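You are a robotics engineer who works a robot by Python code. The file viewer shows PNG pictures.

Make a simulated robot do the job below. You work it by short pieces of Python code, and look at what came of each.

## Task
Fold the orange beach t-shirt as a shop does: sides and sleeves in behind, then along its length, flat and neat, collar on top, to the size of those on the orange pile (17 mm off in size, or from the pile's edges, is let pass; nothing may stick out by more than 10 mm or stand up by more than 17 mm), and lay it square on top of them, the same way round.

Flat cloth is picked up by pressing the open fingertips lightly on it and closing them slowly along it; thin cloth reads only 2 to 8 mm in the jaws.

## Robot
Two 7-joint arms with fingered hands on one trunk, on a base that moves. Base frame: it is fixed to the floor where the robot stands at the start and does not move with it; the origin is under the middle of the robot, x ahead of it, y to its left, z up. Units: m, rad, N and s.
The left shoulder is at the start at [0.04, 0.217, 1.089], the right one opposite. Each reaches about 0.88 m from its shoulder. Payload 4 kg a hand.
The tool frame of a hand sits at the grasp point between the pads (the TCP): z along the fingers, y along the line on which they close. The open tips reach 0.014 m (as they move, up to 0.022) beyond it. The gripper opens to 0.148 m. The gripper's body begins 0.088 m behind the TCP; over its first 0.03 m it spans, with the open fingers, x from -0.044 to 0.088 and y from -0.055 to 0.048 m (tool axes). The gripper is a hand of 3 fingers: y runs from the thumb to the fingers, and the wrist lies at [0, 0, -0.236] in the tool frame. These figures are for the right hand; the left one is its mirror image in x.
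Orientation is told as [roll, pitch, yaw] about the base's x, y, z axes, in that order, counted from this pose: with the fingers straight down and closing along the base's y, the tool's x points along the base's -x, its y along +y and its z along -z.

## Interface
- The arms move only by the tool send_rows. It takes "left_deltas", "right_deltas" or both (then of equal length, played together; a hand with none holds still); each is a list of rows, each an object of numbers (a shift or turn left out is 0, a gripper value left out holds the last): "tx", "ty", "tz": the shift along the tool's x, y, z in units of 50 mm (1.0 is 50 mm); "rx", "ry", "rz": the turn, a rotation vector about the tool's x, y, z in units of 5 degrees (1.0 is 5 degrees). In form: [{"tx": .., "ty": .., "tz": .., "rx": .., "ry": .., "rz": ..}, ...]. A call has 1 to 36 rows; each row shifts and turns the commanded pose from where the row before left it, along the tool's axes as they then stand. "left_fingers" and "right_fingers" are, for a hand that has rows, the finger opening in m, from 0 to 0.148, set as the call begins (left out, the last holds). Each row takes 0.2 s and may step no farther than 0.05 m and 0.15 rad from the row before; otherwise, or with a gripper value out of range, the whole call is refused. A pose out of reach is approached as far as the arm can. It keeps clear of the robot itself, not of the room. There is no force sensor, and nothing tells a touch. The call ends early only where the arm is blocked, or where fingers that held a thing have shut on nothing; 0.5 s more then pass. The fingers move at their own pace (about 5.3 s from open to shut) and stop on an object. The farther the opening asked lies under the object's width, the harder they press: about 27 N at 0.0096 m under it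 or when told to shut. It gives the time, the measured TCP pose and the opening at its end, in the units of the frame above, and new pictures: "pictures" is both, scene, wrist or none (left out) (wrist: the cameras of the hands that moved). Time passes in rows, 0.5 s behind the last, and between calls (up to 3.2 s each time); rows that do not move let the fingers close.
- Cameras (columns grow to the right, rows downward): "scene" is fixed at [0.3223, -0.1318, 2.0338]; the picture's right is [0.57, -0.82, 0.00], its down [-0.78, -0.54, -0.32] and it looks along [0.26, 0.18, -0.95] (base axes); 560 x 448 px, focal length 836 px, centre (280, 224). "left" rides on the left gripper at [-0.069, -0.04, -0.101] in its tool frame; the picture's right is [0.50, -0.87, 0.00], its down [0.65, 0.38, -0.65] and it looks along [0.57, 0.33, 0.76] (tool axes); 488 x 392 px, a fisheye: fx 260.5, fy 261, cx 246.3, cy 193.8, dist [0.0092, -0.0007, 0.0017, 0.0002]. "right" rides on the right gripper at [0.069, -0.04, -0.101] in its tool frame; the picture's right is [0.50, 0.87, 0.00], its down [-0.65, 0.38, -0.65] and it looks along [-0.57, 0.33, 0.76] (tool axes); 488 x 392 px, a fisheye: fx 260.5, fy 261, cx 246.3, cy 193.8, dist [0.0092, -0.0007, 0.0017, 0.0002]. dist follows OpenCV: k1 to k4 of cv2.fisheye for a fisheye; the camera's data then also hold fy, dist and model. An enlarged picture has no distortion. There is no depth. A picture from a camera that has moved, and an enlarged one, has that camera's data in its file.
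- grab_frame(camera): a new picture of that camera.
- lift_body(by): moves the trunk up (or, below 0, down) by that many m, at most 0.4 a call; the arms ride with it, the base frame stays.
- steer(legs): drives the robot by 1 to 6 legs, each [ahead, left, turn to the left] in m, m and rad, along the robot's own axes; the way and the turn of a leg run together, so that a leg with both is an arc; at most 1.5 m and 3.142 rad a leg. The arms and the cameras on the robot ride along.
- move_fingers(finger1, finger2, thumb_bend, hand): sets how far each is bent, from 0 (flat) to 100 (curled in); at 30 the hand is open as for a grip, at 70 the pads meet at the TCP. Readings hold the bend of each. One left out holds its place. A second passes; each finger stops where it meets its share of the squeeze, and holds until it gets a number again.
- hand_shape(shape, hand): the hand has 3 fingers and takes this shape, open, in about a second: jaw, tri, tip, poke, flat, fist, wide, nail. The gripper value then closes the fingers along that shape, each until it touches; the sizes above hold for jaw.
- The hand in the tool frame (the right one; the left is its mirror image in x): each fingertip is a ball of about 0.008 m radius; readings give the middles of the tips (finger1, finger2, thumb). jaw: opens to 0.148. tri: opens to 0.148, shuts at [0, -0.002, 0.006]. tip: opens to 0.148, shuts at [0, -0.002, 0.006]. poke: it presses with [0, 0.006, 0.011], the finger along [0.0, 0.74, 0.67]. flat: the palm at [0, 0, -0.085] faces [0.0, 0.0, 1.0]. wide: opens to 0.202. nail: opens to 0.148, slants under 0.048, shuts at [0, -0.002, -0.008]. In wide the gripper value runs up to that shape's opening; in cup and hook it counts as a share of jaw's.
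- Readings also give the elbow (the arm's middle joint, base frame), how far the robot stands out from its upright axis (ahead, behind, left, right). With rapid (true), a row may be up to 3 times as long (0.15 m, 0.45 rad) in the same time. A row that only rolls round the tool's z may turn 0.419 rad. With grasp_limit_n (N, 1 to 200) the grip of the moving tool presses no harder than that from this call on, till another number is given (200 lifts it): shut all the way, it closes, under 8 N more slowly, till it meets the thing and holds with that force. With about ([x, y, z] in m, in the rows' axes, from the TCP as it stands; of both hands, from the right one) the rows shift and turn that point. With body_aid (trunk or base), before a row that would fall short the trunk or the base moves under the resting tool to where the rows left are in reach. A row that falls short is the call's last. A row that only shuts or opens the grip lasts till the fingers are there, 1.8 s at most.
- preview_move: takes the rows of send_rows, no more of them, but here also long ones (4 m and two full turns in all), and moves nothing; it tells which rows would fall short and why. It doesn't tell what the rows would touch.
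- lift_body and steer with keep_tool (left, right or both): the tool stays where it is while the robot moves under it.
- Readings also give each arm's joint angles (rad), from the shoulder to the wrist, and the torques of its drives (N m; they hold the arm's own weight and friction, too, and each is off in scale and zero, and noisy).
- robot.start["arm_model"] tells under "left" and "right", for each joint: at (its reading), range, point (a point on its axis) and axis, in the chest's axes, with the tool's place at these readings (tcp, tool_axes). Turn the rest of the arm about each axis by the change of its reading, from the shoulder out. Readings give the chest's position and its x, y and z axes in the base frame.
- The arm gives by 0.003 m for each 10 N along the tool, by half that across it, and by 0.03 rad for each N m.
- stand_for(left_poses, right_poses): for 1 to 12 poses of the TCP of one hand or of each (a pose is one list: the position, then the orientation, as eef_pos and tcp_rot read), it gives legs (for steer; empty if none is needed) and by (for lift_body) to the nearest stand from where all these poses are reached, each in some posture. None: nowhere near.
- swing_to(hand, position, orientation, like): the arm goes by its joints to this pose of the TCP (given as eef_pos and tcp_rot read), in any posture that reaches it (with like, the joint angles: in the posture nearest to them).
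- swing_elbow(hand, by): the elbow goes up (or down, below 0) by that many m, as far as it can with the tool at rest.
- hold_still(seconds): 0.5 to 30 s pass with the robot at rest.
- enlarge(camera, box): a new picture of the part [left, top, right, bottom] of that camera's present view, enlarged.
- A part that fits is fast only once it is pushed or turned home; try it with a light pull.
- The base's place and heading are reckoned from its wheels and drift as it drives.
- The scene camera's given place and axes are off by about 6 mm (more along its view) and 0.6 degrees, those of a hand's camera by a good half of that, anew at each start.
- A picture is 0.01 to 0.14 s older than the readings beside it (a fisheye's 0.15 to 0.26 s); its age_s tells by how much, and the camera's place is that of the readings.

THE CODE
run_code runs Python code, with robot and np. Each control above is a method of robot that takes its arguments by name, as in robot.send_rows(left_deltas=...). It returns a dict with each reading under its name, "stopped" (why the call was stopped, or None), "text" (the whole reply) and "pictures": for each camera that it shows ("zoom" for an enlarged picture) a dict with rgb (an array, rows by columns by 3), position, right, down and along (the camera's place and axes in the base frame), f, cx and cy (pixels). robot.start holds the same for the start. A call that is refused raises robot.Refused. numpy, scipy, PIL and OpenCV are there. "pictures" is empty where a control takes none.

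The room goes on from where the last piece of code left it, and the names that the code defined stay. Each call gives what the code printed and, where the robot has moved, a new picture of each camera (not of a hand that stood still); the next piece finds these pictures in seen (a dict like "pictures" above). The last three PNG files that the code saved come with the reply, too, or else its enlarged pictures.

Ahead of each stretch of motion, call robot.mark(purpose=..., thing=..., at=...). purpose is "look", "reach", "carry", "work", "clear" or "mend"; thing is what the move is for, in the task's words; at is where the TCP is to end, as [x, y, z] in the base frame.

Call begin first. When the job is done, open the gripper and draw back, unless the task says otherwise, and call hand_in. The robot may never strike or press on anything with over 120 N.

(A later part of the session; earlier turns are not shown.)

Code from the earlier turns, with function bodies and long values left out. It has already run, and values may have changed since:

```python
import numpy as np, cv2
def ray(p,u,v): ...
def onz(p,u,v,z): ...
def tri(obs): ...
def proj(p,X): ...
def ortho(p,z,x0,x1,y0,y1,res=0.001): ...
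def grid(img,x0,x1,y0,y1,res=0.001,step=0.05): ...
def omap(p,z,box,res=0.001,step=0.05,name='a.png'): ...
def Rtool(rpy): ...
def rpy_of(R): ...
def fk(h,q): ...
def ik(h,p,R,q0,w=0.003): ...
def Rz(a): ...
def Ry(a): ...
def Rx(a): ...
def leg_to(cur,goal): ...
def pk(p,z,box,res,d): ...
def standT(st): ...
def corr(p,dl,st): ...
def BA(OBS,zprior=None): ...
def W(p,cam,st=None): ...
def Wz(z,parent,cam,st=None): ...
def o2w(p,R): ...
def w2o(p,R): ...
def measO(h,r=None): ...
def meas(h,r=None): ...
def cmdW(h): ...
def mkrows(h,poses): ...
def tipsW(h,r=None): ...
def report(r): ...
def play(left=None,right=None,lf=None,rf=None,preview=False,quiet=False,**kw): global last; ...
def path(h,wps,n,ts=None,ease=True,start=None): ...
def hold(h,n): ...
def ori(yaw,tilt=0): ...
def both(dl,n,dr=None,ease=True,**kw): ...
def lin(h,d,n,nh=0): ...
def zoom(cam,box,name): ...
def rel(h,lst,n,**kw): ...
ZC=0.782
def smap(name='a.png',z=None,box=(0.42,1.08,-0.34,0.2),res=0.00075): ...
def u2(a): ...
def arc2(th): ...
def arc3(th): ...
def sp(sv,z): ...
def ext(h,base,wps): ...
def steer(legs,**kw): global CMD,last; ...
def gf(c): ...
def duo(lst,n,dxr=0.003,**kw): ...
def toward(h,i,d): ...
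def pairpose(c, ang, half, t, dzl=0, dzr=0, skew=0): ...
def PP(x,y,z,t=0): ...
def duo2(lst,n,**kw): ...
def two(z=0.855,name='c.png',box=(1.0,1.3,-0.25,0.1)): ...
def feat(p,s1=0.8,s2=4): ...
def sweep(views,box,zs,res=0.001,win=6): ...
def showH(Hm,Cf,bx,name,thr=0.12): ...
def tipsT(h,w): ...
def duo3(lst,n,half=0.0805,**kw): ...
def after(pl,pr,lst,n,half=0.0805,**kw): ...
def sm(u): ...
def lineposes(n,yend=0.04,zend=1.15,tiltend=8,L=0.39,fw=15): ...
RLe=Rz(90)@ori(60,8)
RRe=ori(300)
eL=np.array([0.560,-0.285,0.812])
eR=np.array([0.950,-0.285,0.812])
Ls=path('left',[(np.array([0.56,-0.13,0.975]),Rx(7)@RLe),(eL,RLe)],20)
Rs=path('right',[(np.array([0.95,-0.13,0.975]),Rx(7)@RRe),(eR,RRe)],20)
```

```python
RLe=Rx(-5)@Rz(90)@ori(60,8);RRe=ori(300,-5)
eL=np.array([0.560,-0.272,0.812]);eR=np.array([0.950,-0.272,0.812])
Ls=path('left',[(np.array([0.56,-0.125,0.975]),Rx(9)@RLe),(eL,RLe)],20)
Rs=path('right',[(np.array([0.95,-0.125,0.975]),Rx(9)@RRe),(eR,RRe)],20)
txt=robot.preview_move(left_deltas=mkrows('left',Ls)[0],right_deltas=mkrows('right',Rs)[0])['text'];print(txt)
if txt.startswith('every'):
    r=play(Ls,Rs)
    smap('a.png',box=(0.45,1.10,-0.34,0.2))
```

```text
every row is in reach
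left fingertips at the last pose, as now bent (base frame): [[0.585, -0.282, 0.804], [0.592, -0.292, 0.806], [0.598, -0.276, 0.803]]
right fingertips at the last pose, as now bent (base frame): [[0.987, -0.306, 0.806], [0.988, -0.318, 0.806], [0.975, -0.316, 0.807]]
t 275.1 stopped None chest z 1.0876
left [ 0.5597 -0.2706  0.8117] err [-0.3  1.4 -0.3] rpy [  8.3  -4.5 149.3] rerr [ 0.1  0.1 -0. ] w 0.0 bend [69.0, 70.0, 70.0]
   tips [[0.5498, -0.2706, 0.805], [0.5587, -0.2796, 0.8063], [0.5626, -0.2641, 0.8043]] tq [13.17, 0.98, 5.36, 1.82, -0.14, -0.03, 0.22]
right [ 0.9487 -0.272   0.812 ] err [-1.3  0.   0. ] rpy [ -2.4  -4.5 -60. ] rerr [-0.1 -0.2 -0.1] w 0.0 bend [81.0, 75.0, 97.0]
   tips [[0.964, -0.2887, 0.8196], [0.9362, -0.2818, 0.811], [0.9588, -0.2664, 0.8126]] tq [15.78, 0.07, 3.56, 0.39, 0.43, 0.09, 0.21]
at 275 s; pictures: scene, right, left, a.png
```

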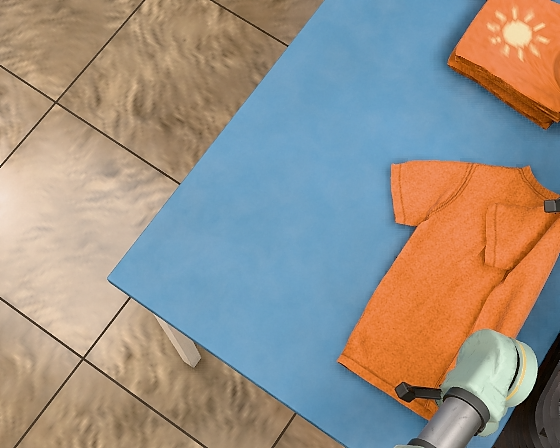

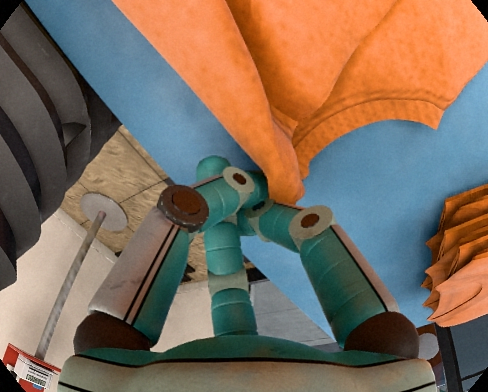

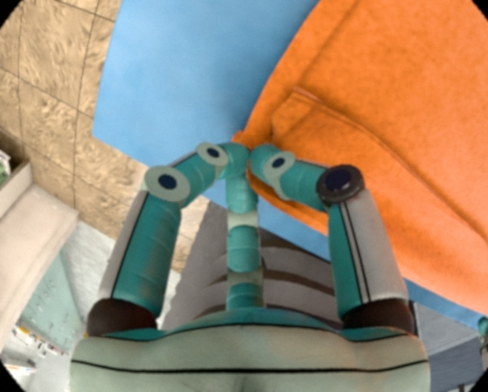

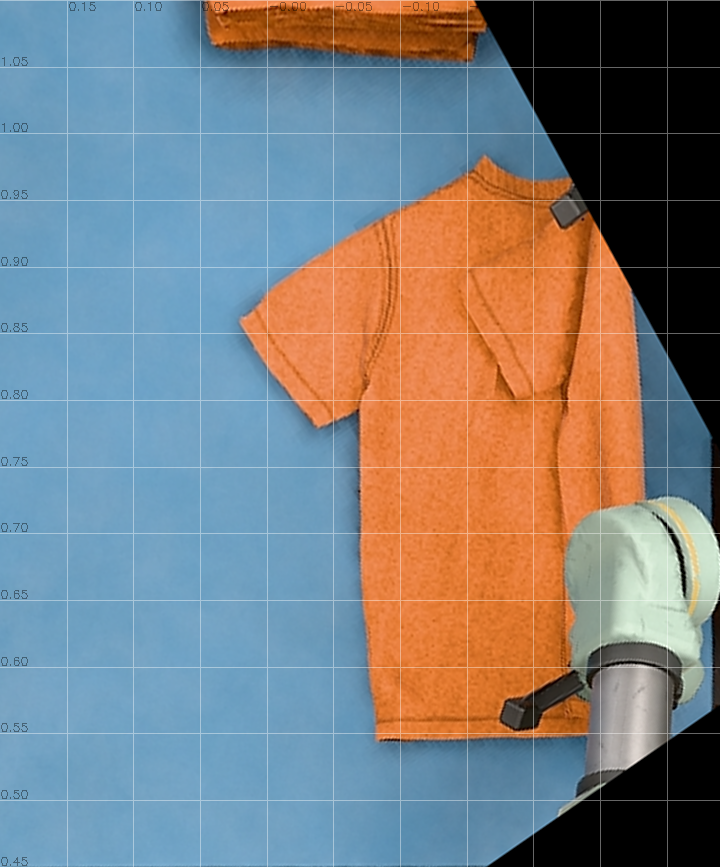

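```python
p0=robot.start['pictures']['scene']
omap(W(p0,'scene'),ZC,(0.45,1.10,-0.34,0.3),0.00075,0.05,'a.png')
pr=gf('right');pl=gf('left')
omap(W(pr,'right'),0.788,(0.72,1.05,-0.34,0.05),0.0005,0.02,'b.png')
omap(W(pl,'left'),0.788,(0.5,0.85,-0.34,0.0),0.0005,0.02,'c.png')
```

```text
at 277 s; pictures: a.png, b.png, c.png
```

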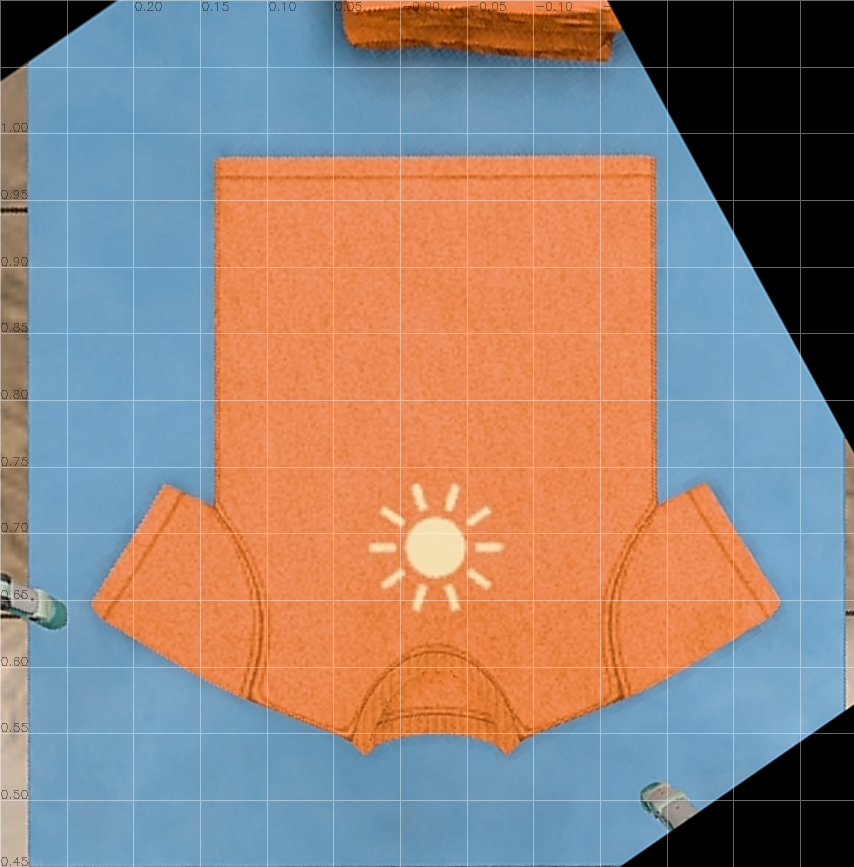

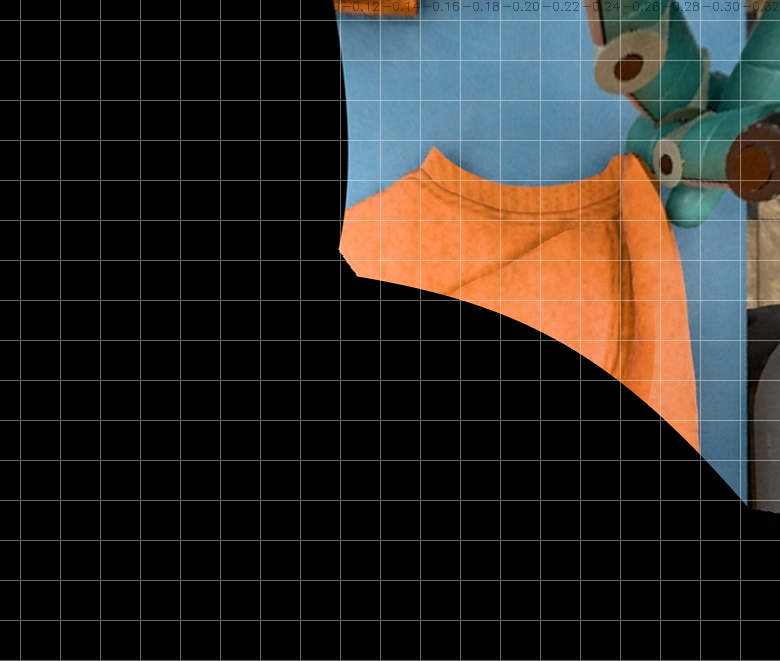

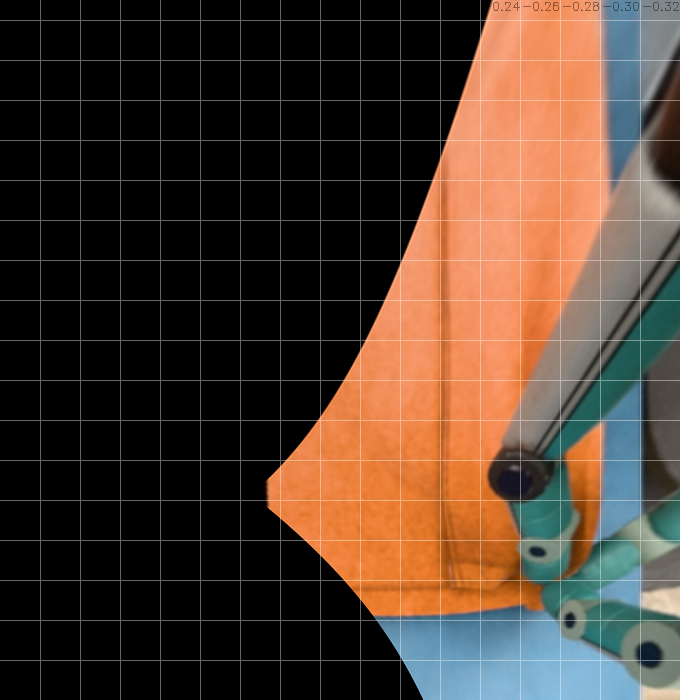

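```python
z1=zoom('scene',[320,300,480,440],'a.png')
z2=zoom('scene',[380,140,560,290],'b.png')
z3=zoom('left',[200,0,488,260],'c.png')
```

```text
at 278 s; pictures: a.png, b.png, c.png
```

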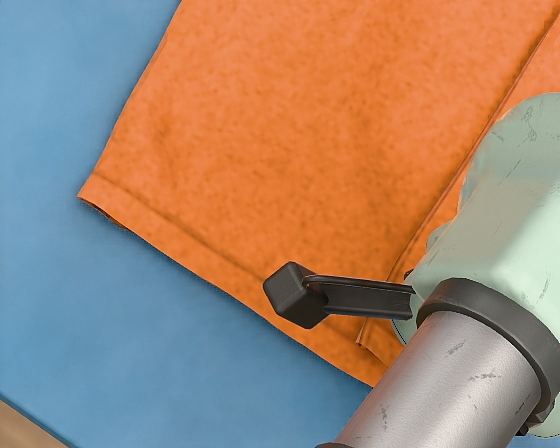

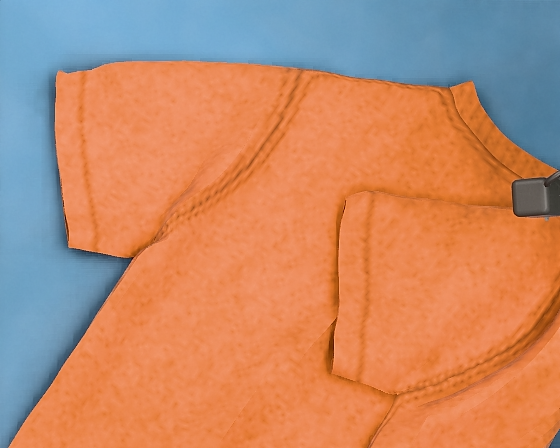

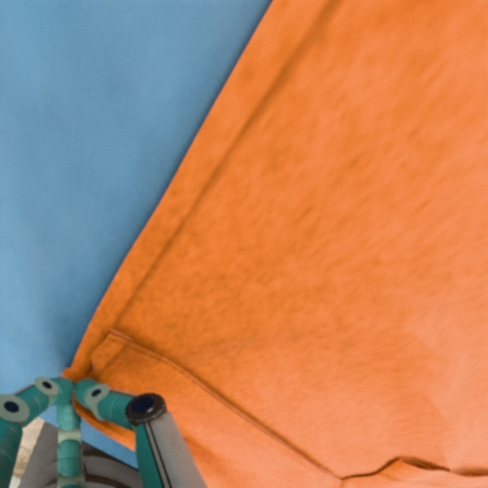

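```python
eL=np.array([0.560,-0.297,0.807]);eR=np.array([0.950,-0.297,0.808])
robot.mark(purpose="work",thing="orange t-shirt, draw it smooth",at=list(w2o(eR,np.eye(3))[0]))
Ls=path('left',[(eL,Rx(-8)@RLe)],5)
Rs=path('right',[(eR,Rx(-8)@RRe)],5)
txt=robot.preview_move(left_deltas=mkrows('left',Ls)[0],right_deltas=mkrows('right',Rs)[0])['text'];print(txt)
if txt.startswith('every'):
    r=play(Ls,Rs)
    smap('a.png',box=(0.45,1.10,-0.34,0.2))
    omap(W(gf('right'),'right'),0.788,(0.80,1.05,-0.36,-0.1),0.0005,0.02,'b.png')
```

```text
every row is in reach
left fingertips at the last pose, as now bent (base frame): [[0.583, -0.307, 0.799], [0.591, -0.317, 0.802], [0.596, -0.302, 0.797]]
right fingertips at the last pose, as now bent (base frame): [[0.993, -0.354, 0.819], [0.963, -0.343, 0.812], [0.993, -0.33, 0.81]]
t 279.3 stopped None chest z 1.0876
left [ 0.5599 -0.2961  0.8065] err [-0.1  0.9 -0.5] rpy [ 15.1  -0.4 149. ] rerr [ 0.1  0.  -0.1] w 0.0 bend [69.0, 70.0, 70.0]
   tips [[0.55, -0.2969, 0.7999], [0.5589, -0.3057, 0.8024], [0.5628, -0.2906, 0.7983]] tq [12.44, 2.16, 4.41, 0.88, 0.06, -0.14, 0.23]
right [ 0.9486 -0.2972  0.8085] err [-1.4 -0.2  0.5] rpy [ -6.6 -11.1 -59.4] rerr [ 0.1  0.1 -0.1] w 0.0 bend [77.0, 72.0, 85.0]
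   tips [[0.9594, -0.304, 0.8122], [0.9435, -0.3107, 0.8067], [0.9504, -0.2973, 0.8041]] tq [14.84, 0.48, 3.61, 0.62, 0.43, -0.05, 0.25]
at 280 s; pictures: scene, right, left, a.png, b.png
```

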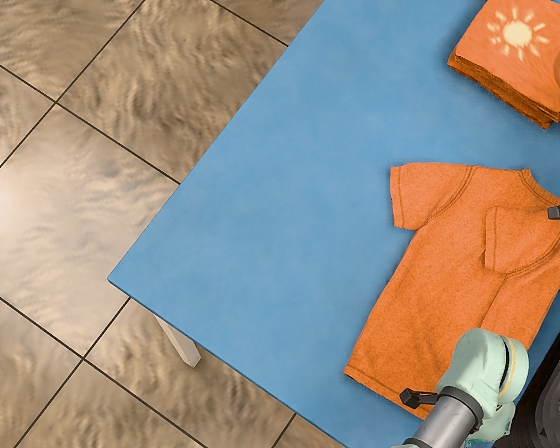

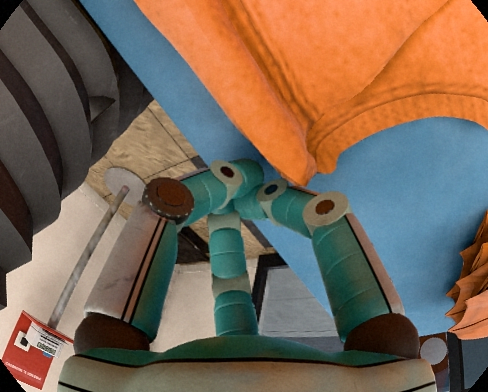

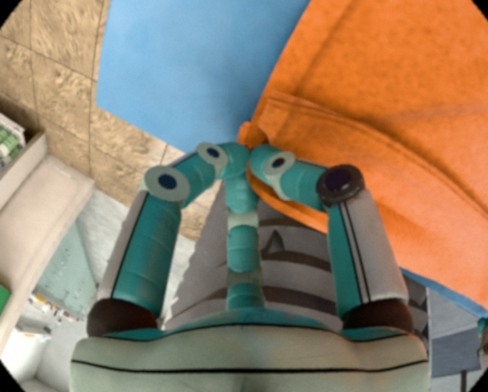

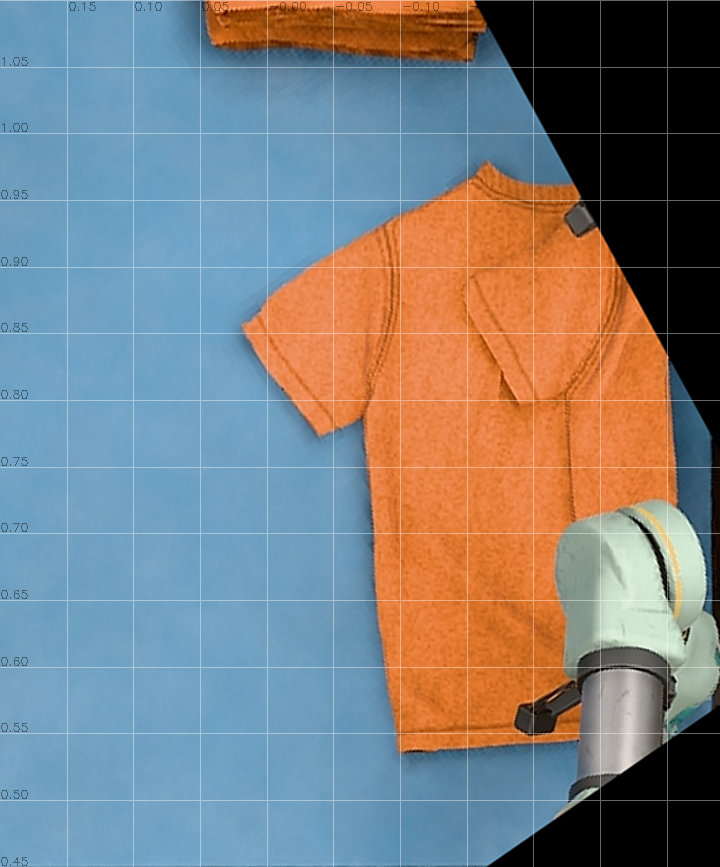

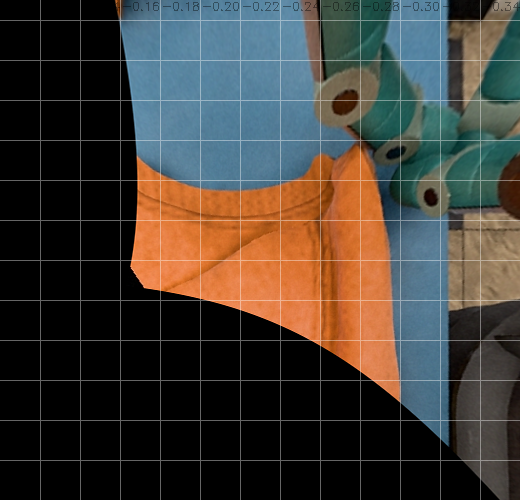

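```python
pL,RL=cmdW('left');pR,RR=cmdW('right')
robot.mark(purpose="clear",thing="orange t-shirt, let go of the first side fold",at=list(w2o(pL+[0,0,0.05],np.eye(3))[0]))
Ls=hold('left',6)+path('left',[(pL+[-0.004,0,0.02],RL),(pL+[-0.012,0.03,0.06],ori(150,0))],6)
Rs=hold('right',6)+path('right',[(pR+[0.006,-0.002,0.02],RR),(pR+[0.0,0.05,0.07],ori(300,0))],6)
r=play(Ls,Rs,lf=0.042,rf=0.042)
smap('a.png',box=(0.45,1.10,-0.34,0.2))
omap(W(gf('right'),'right'),0.790,(0.72,1.05,-0.36,0.0),0.0005,0.02,'b.png')
omap(W(gf('left'),'left'),0.790,(0.5,0.85,-0.36,0.0),0.0005,0.02,'c.png')
```

```text
t 283.8 stopped None chest z 1.0876
left [ 0.5476 -0.2659  0.8667] err [-0.4  1.1 -0.3] rpy [ -0.1   0.  149.8] rerr [ 0.1 -0.1 -0.2] w 0.0432 bend [59.0, 58.0, 58.0]
   tips [[0.5188, -0.2663, 0.8601], [0.5616, -0.291, 0.8607], [0.5624, -0.2407, 0.8607]] tq [11.97, 0.2, 5.3, 0.42, -0.13, -0.22, 0.26]
right [ 0.9479 -0.2471  0.8782] err [-2.1 -0.1  0.2] rpy [  0.3  -0.1 -60.1] rerr [ 0.  -0.3 -0.1] w 0.0413 bend [59.0, 59.0, 59.0]
   tips [[0.9474, -0.218, 0.8723], [0.9727, -0.2624, 0.873], [0.9231, -0.2616, 0.8723]] tq [15.59, -0.44, 3.57, -0.72, 0.35, -0.14, 0.17]
at 284 s; pictures: scene, right, left, a.png, b.png, c.png
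```

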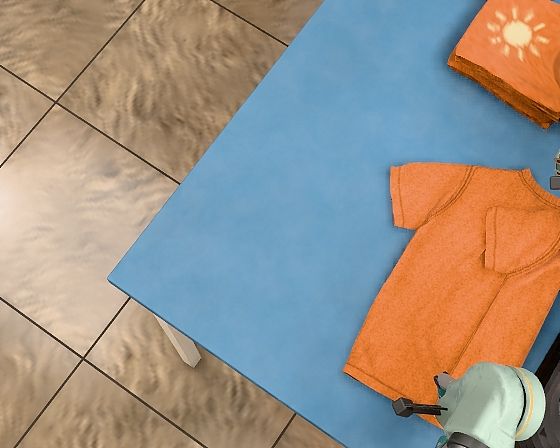

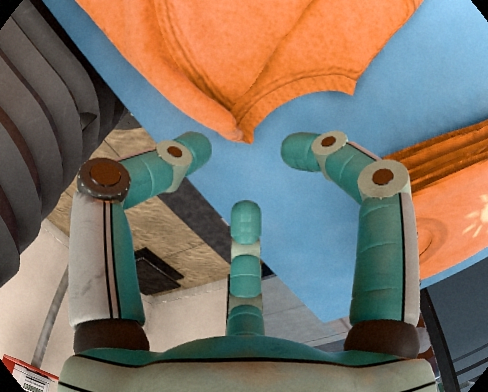

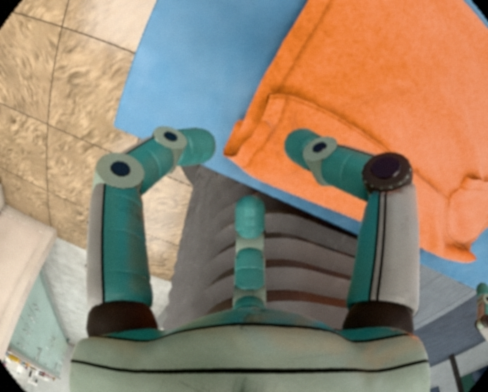

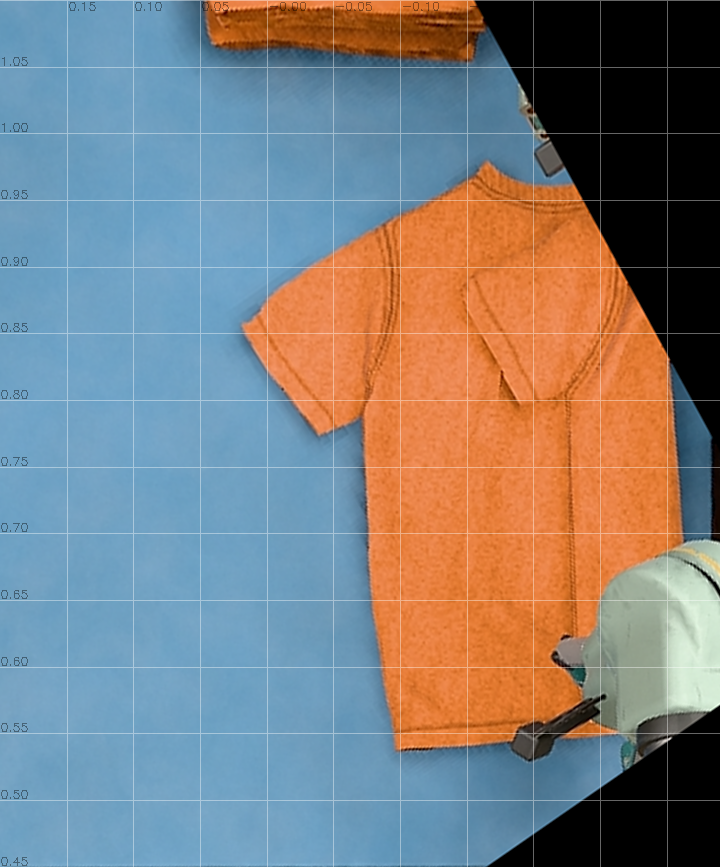

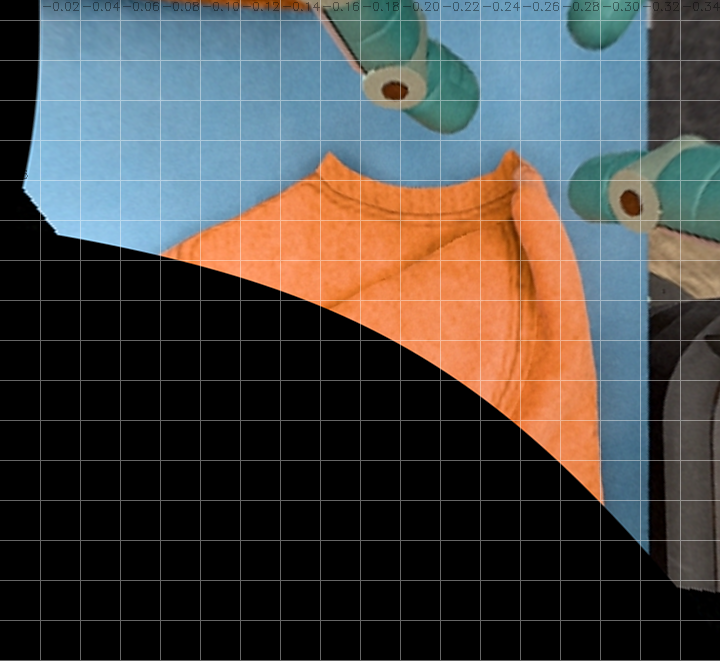

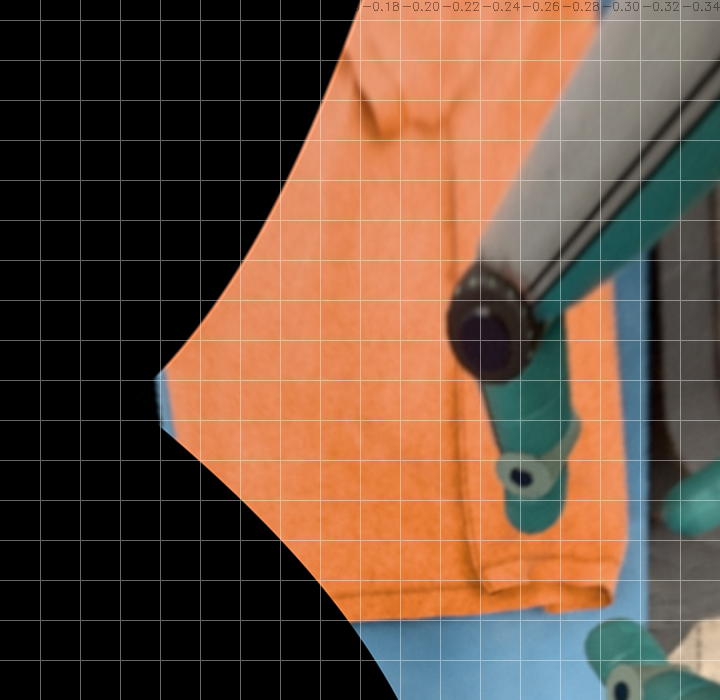

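```python
z3=zoom('left',[205,50,345,190],'a.png')
z2=zoom('right',[130,20,370,170],'b.png')
z1=zoom('scene',[380,340,480,440],'c.png')
```

```text
at 284 s; pictures: a.png, b.png, c.png
```

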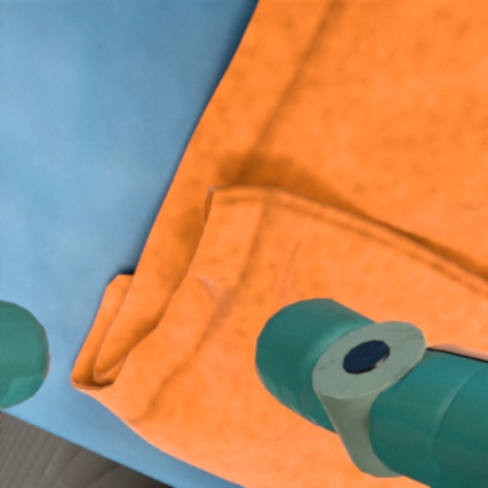

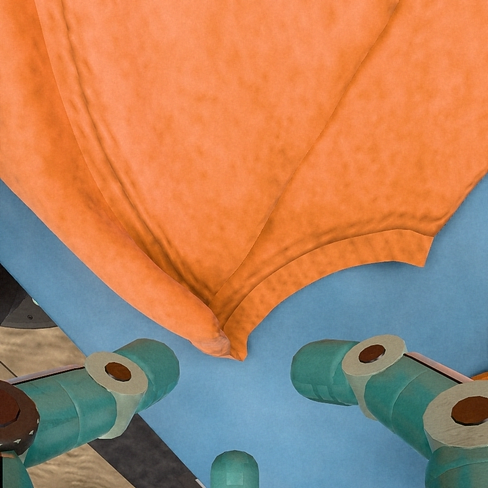

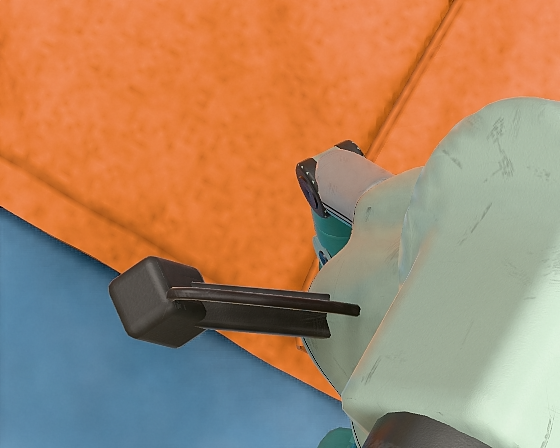

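```python
RhL=ori(150,0);RhR=ori(240,0)
# left: pair along y, inner tip 0.033 inside the far edge
TL=tipsT('left',0.036)@RhL.T;TR=tipsT('right',0.040)@RhR.T
print(TL,TR)
gL=np.array([0.553,-0.129,0.7865])-TL[1];gR=np.array([0.856,-0.023,0.7865])-TR[1]
print(gL,gR,gL+TL,gR+TR)
robot.mark(purpose="reach",thing="orange t-shirt, far hem corner and far cuff",at=list(w2o(gR,np.eye(3))[0]))
Ls=path('left',[(gL+[0,-0.02,0.06],RhL),(gL+[0,0,0.035],RhL)],12)
Rs=path('right',[(gR+[0.01,-0.04,0.075],ori(248)),(gR+[0,0,0.035],RhR)],12)
r=play(Ls,Rs,lf=0.036,rf=0.040)
omap(W(gf('right'),'right'),0.789,(0.76,0.98,-0.16,0.08),0.0004,0.02,'b.png')
omap(W(gf('left'),'left'),0.789,(0.48,0.70,-0.26,-0.02),0.0004,0.02,'c.png')
```

```text
[[-0.026  -0.     -0.006 ]
 [ 0.013  -0.0225 -0.006 ]
 [ 0.013   0.0225 -0.006 ]] [[ 0.0242  0.014  -0.006 ]
 [ 0.     -0.028  -0.006 ]
 [-0.0242  0.014  -0.006 ]]
[ 0.54   -0.1065  0.7925] [0.856  0.005  0.7925] [[ 0.514  -0.1065  0.7865]
 [ 0.553  -0.129   0.7865]
 [ 0.553  -0.084   0.7865]] [[ 0.8802  0.019   0.7865]
 [ 0.856  -0.023   0.7865]
 [ 0.8318  0.019   0.7865]]
t 287.4 stopped None chest z 1.087
left [ 0.5394 -0.1055  0.8266] err [-0.6  1.  -0.9] rpy [ -0.1   0.  149.8] rerr [ 0.1 -0.1 -0.2] w 0.037 bend [60.0, 60.0, 60.0]
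   tips [[0.5142, -0.1054, 0.8212], [0.5534, -0.1281, 0.8211], [0.5522, -0.083, 0.8201]] tq [15.81, 0.88, 6.34, 0.81, -0.11, -0.16, 0.29]
right [0.8545 0.0057 0.8281] err [-1.5  0.7  0.6] rpy [   0.    -0.1 -120. ] rerr [-0.1  0.1  0. ] w 0.0402 bend [59.0, 59.0, 59.0]
   tips [[0.8793, 0.0207, 0.8221], [0.8536, -0.0234, 0.8229], [0.8304, 0.0196, 0.822]] tq [25.44, 0.53, 4.54, -0.73, 0.44, 0.01, 0.18]
at 287 s; pictures: scene, right, left, b.png, c.png
```

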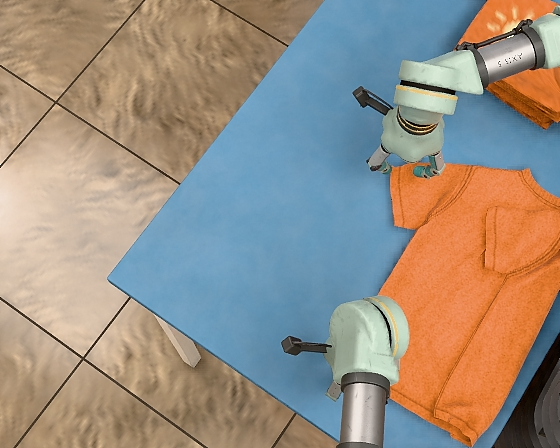

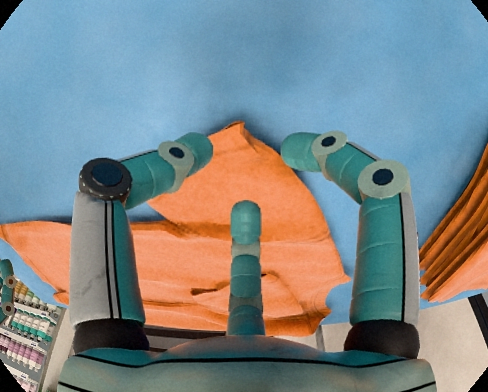

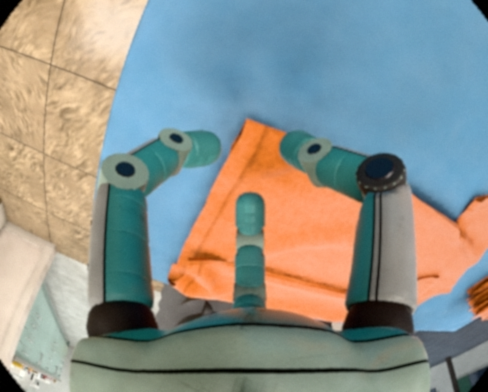

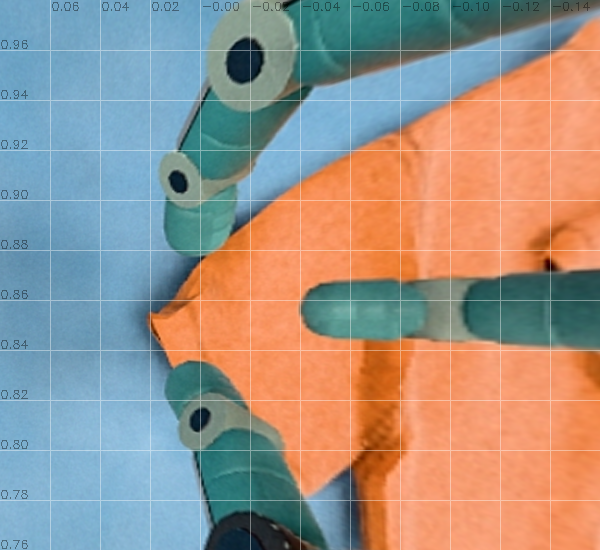

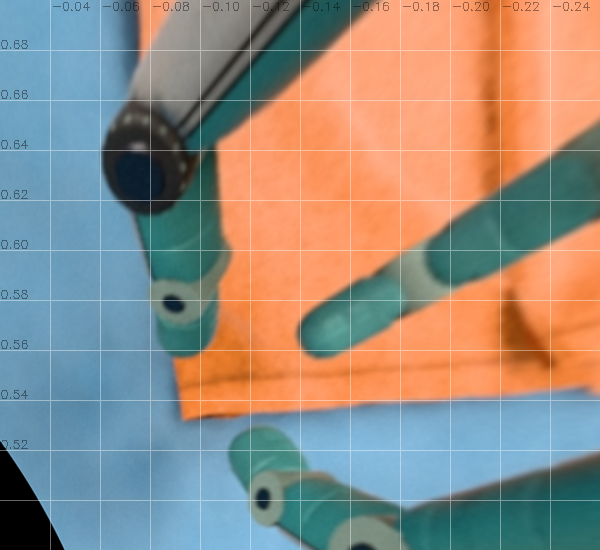

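```python
gL=gL+[-0.002,0.005,0];gR=gR+[0,0.001,0]
Ls=path('left',[(gL,RhL)],5);Rs=path('right',[(gR,RhR)],5)
r=play(Ls+[Ls[-1]],Rs+[Rs[-1]])
dL=toward('left',1,0.017);dR=toward('right',1,0.019)
print(dL,dR)
r=play(lin('left',dL,7,4),lin('right',dR,7,4),lf=0.0,rf=0.0,grasp_limit_n=16)
z3=zoom('left',[170,90,340,240],'a.png')
z2=zoom('right',[170,90,340,240],'b.png')
```

```text
t 288.8 stopped None chest z 1.0883
left [ 0.538  -0.1019  0.7952] err [ 0.  -0.4  2.7] rpy [  0.    0.2 149.8] rerr [-0.1 -0.1 -0.2] w 0.0375 bend [60.0, 61.0, 60.0]
   tips [[0.5129, -0.1018, 0.7897], [0.5506, -0.1239, 0.7911], [0.5509, -0.0794, 0.7886]] tq [13.66, 0.93, 5.1, 0.41, -0.7, -0.57, 0.2]
right [0.8549 0.0056 0.7959] err [-1.1 -0.4  3.4] rpy [   0.    -0.1 -120. ] rerr [-0.1  0.1  0. ] w 0.0405 bend [59.0, 60.0, 59.0]
   tips [[0.8797, 0.0207, 0.7899], [0.8541, -0.0206, 0.7894], [0.8308, 0.0195, 0.7898]] tq [22.25, -0.01, 3.89, -0.61, 0.26, -0.08, 0.18]
[ 0.0085 -0.0147  0.    ] [-0.0006 -0.019   0.    ]
t 291.5 stopped None chest z 1.0881
left [ 0.5465 -0.1141  0.796 ] err [-0.   2.1  3.5] rpy [ -0.3  -0.1 149.8] rerr [ 0.3 -0.  -0.2] w 0.0 bend [69.0, 69.0, 70.0]
   tips [[0.5357, -0.1141, 0.7896], [0.5501, -0.1238, 0.7904], [0.5497, -0.1081, 0.7899]] tq [11.46, 1.25, 4.31, 2.8, 0.17, -0.26, 0.26]
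right [ 0.8531 -0.0119  0.7961] err [-2.3  1.1  3.6] rpy [  -0.1    0.  -120. ] rerr [0.1 0.1 0. ] w 0.0 bend [68.0, 69.0, 70.0]
   tips [[0.8628, -0.0077, 0.7878], [0.8548, -0.0213, 0.7909], [0.8458, -0.0078, 0.7889]] tq [20.64, 0.95, 3.13, 0.05, 0.34, 0.07, 0.2]
at 292 s; pictures: scene, right, left, a.png, b.png
```

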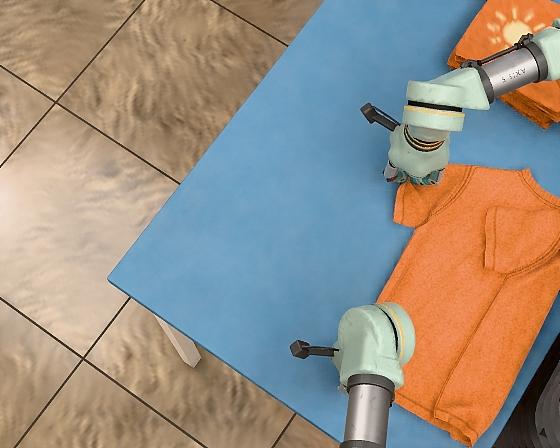

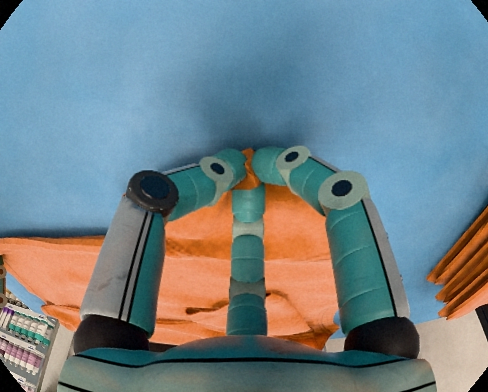

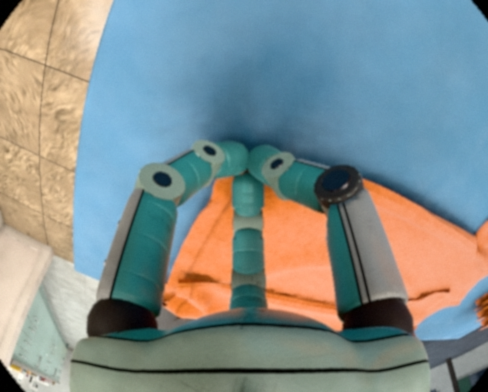

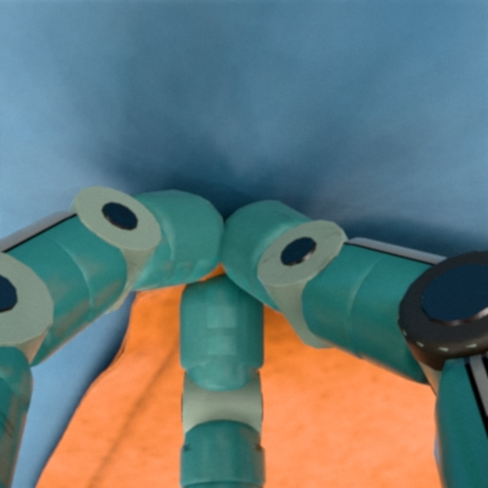

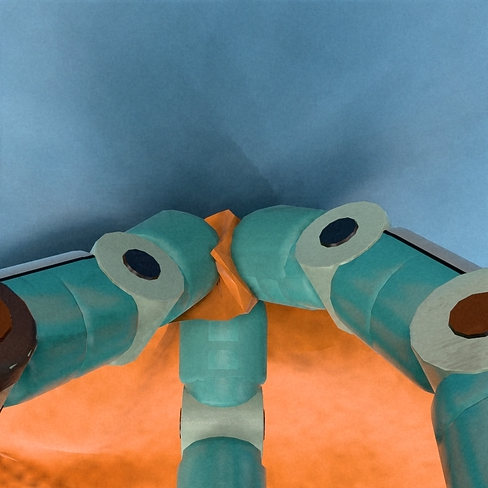

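```python
pL,RL=cmdW('left');pR,RR=cmdW('right')
eL=pL+[-0.003,0.045,0.022];eR=pR+[0.002,0.028,0.022]
robot.mark(purpose="work",thing="orange t-shirt, draw the far side smooth",at=list(w2o(eR,np.eye(3))[0]))
r=play(path('left',[(pL+[0,0.006,0.014],RL),(eL,RL)],7),path('right',[(pR+[0,0.004,0.014],RR),(eR,RR)],7))
smap('a.png',box=(0.45,1.10,-0.34,0.2))
z3=zoom('left',[150,90,400,330],'b.png')
```

```text
t 293.5 stopped None chest z 1.0881
left [ 0.5434 -0.0705  0.8142] err [-0.1  0.7 -0.3] rpy [  0.    0.  149.8] rerr [ 0.   0.  -0.2] w 0.0 bend [69.0, 69.0, 70.0]
   tips [[0.5349, -0.0711, 0.8078], [0.5467, -0.0793, 0.8095], [0.5466, -0.0646, 0.8081]] tq [17.34, 0.22, 7.02, 0.3, -0.25, -0.22, 0.27]
right [0.8563 0.0153 0.8157] err [-1.2  0.3  1.2] rpy [   0.    -0.1 -120. ] rerr [-0.1  0.1  0. ] w 0.0 bend [68.0, 69.0, 70.0]
   tips [[0.8671, 0.0195, 0.8082], [0.858, 0.0059, 0.8105], [0.849, 0.0194, 0.8085]] tq [25.83, -0.23, 4.46, -0.59, 0.31, -0.13, 0.21]
at 294 s; pictures: scene, right, left, a.png, b.png
```

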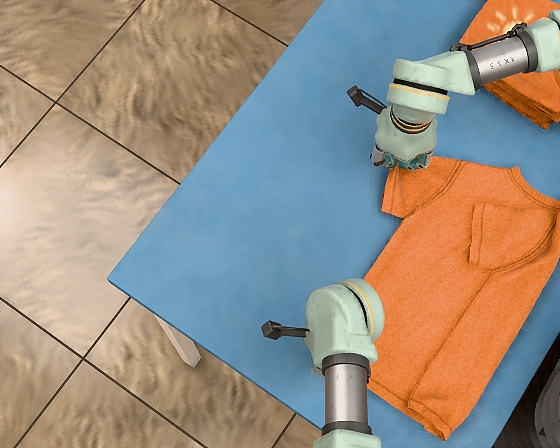

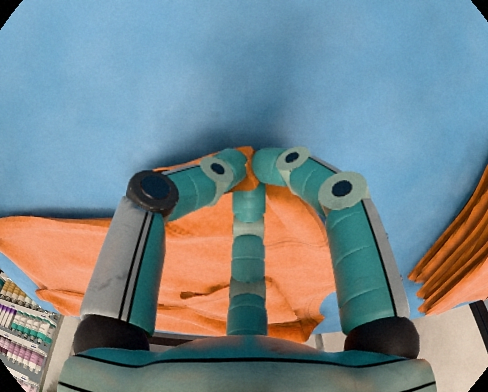

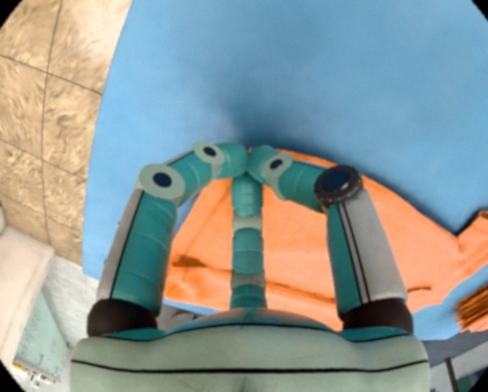

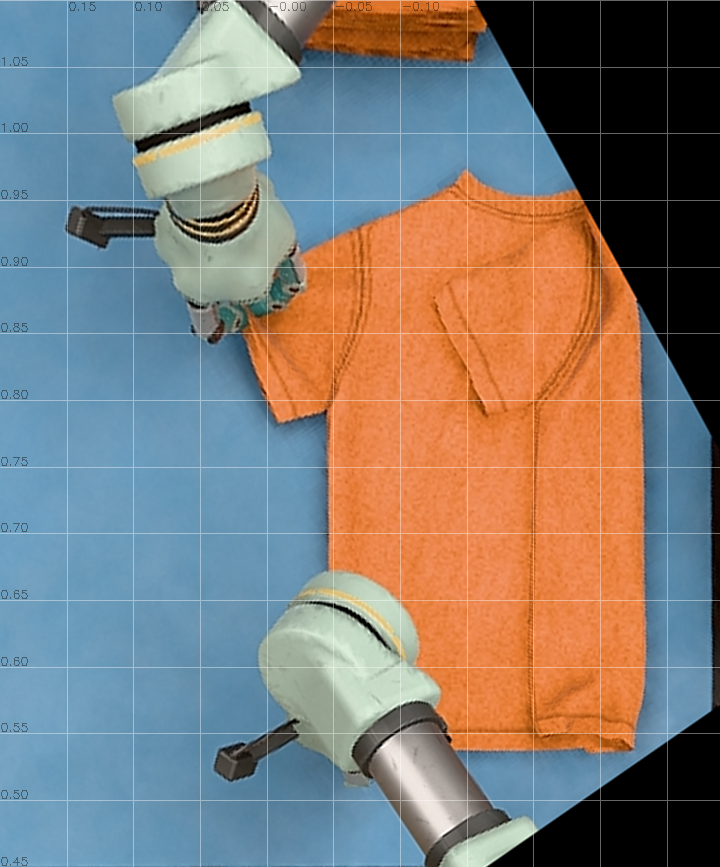

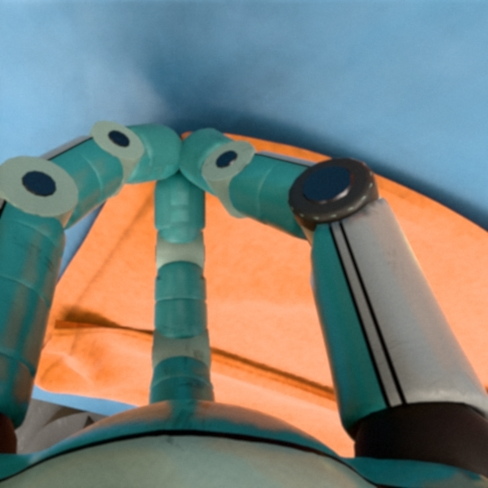

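```python
pL,RL=cmdW('left');pR,RR=cmdW('right')
robot.mark(purpose="work",thing="orange t-shirt, fold the second side and sleeve in",at=list(w2o([0.857,-0.225,0.82],np.eye(3))[0]))
ts=[0.25,0.5,0.75,1.0]
Ls=path('left',[([0.543,-0.082,0.826],RL),([0.543,-0.099,0.833],RL),([0.543,-0.116,0.832],RL),([0.543,-0.130,0.823],RL)],16,ts=ts)
Rs=path('right',[([0.857,-0.025,0.866],RR),([0.857,-0.085,0.888],RR),([0.857,-0.150,0.876],RR),([0.857,-0.205,0.838],RR)],16,ts=ts)
r=play(Ls,Rs)
smap('a.png',box=(0.45,1.10,-0.34,0.1))
omap(W(gf('right'),'right'),0.795,(0.70,1.02,-0.33,-0.05),0.0005,0.02,'b.png')
omap(W(gf('left'),'left'),0.795,(0.50,0.85,-0.33,-0.03),0.0005,0.02,'c.png')
```

```text
t 297.7 stopped None chest z 1.0879
left [ 0.5422 -0.1285  0.822 ] err [-0.8  1.5 -1. ] rpy [ -0.1   0.  149.8] rerr [ 0.1 -0.1 -0.2] w 0.0 bend [69.0, 70.0, 70.0]
   tips [[0.5338, -0.1291, 0.8156], [0.5455, -0.1374, 0.8173], [0.5454, -0.1226, 0.8159]] tq [14.64, 1.31, 6.76, 1.13, -0.15, -0.25, 0.18]
right [ 0.8557 -0.2044  0.8389] err [-1.3  0.6  0.9] rpy [   0.    -0.1 -120. ] rerr [-0.1  0.1  0. ] w 0.0 bend [68.0, 69.0, 70.0]
   tips [[0.8665, -0.2003, 0.8314], [0.8574, -0.2139, 0.8337], [0.8484, -0.2004, 0.8317]] tq [18.32, 0.34, 4.4, 0.43, 0.35, -0.09, 0.23]
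at 298 s; pictures: scene, right, left, a.png, b.png, c.png
```

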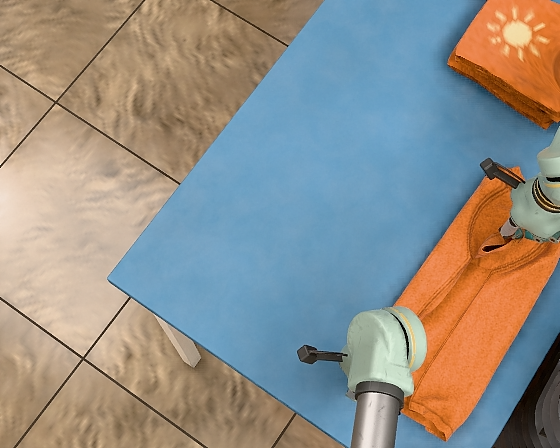

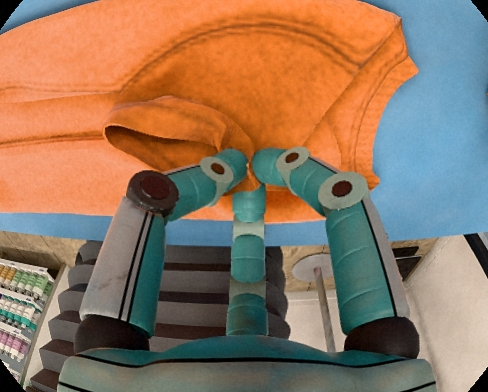

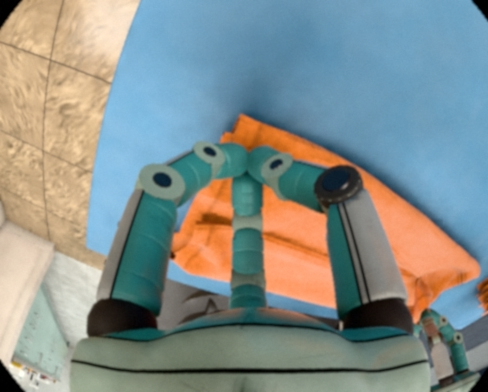

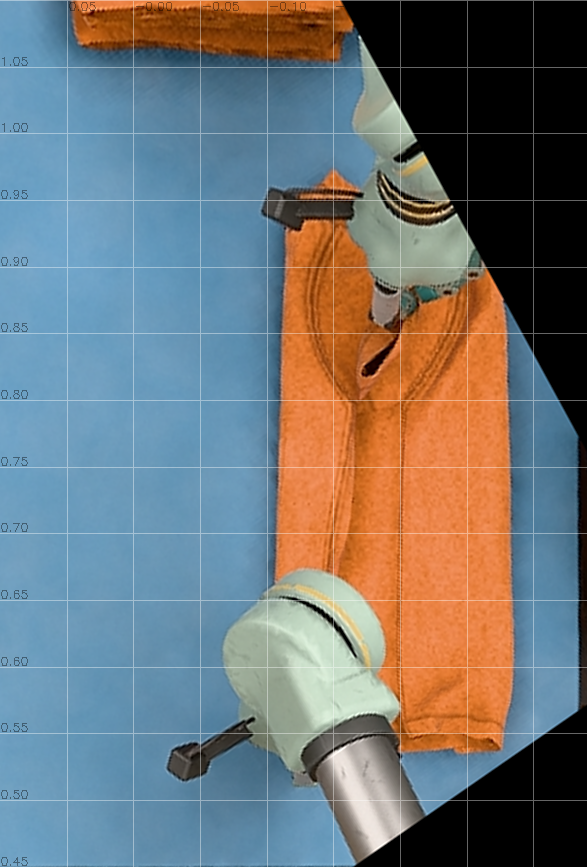

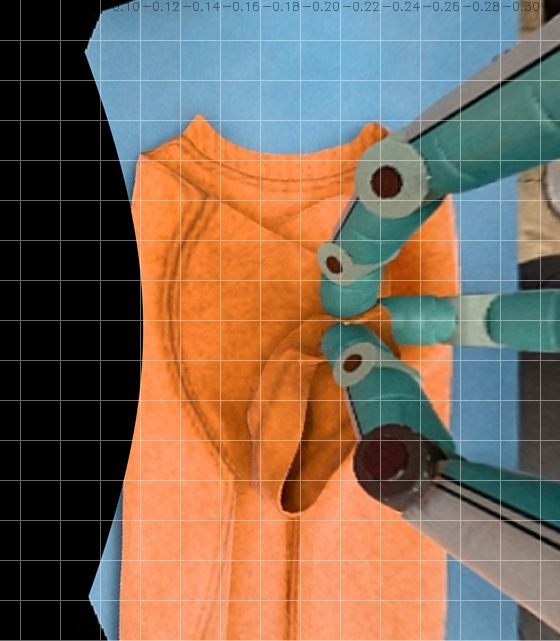

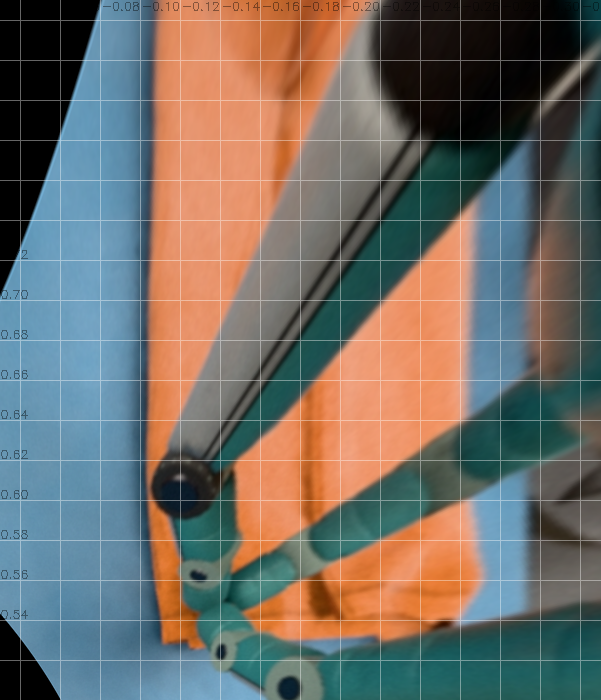

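```python
Ls=path('left',[([0.544,-0.141,0.812],RL)],5)
Rs=path('right',[([0.859,-0.226,0.822],RR)],5)
r=play(Ls,Rs)
smap('a.png',box=(0.45,1.10,-0.34,0.1))
z3=zoom('left',[150,60,400,300],'c.png')
```

```text
t 299.4 stopped None chest z 1.0878
left [ 0.5434 -0.1405  0.8108] err [-0.6  0.5 -1.2] rpy [ -0.1   0.  149.8] rerr [ 0.1 -0.1 -0.2] w 0.0 bend [69.0, 70.0, 70.0]
   tips [[0.535, -0.1411, 0.8044], [0.5467, -0.1493, 0.8061], [0.5466, -0.1346, 0.8047]] tq [14.76, 1.34, 6.63, 1.44, -0.27, -0.33, 0.25]
right [ 0.8575 -0.2254  0.8231] err [-1.5  0.6  1.1] rpy [   0.    -0.1 -120. ] rerr [-0.1  0.1  0. ] w 0.0 bend [68.0, 70.0, 70.0]
   tips [[0.8684, -0.2213, 0.8156], [0.8593, -0.2349, 0.8179], [0.8503, -0.2214, 0.8159]] tq [17.78, 0.12, 4.12, 0.32, 0.41, -0.04, 0.22]
at 300 s; pictures: scene, right, left, a.png, c.png
```

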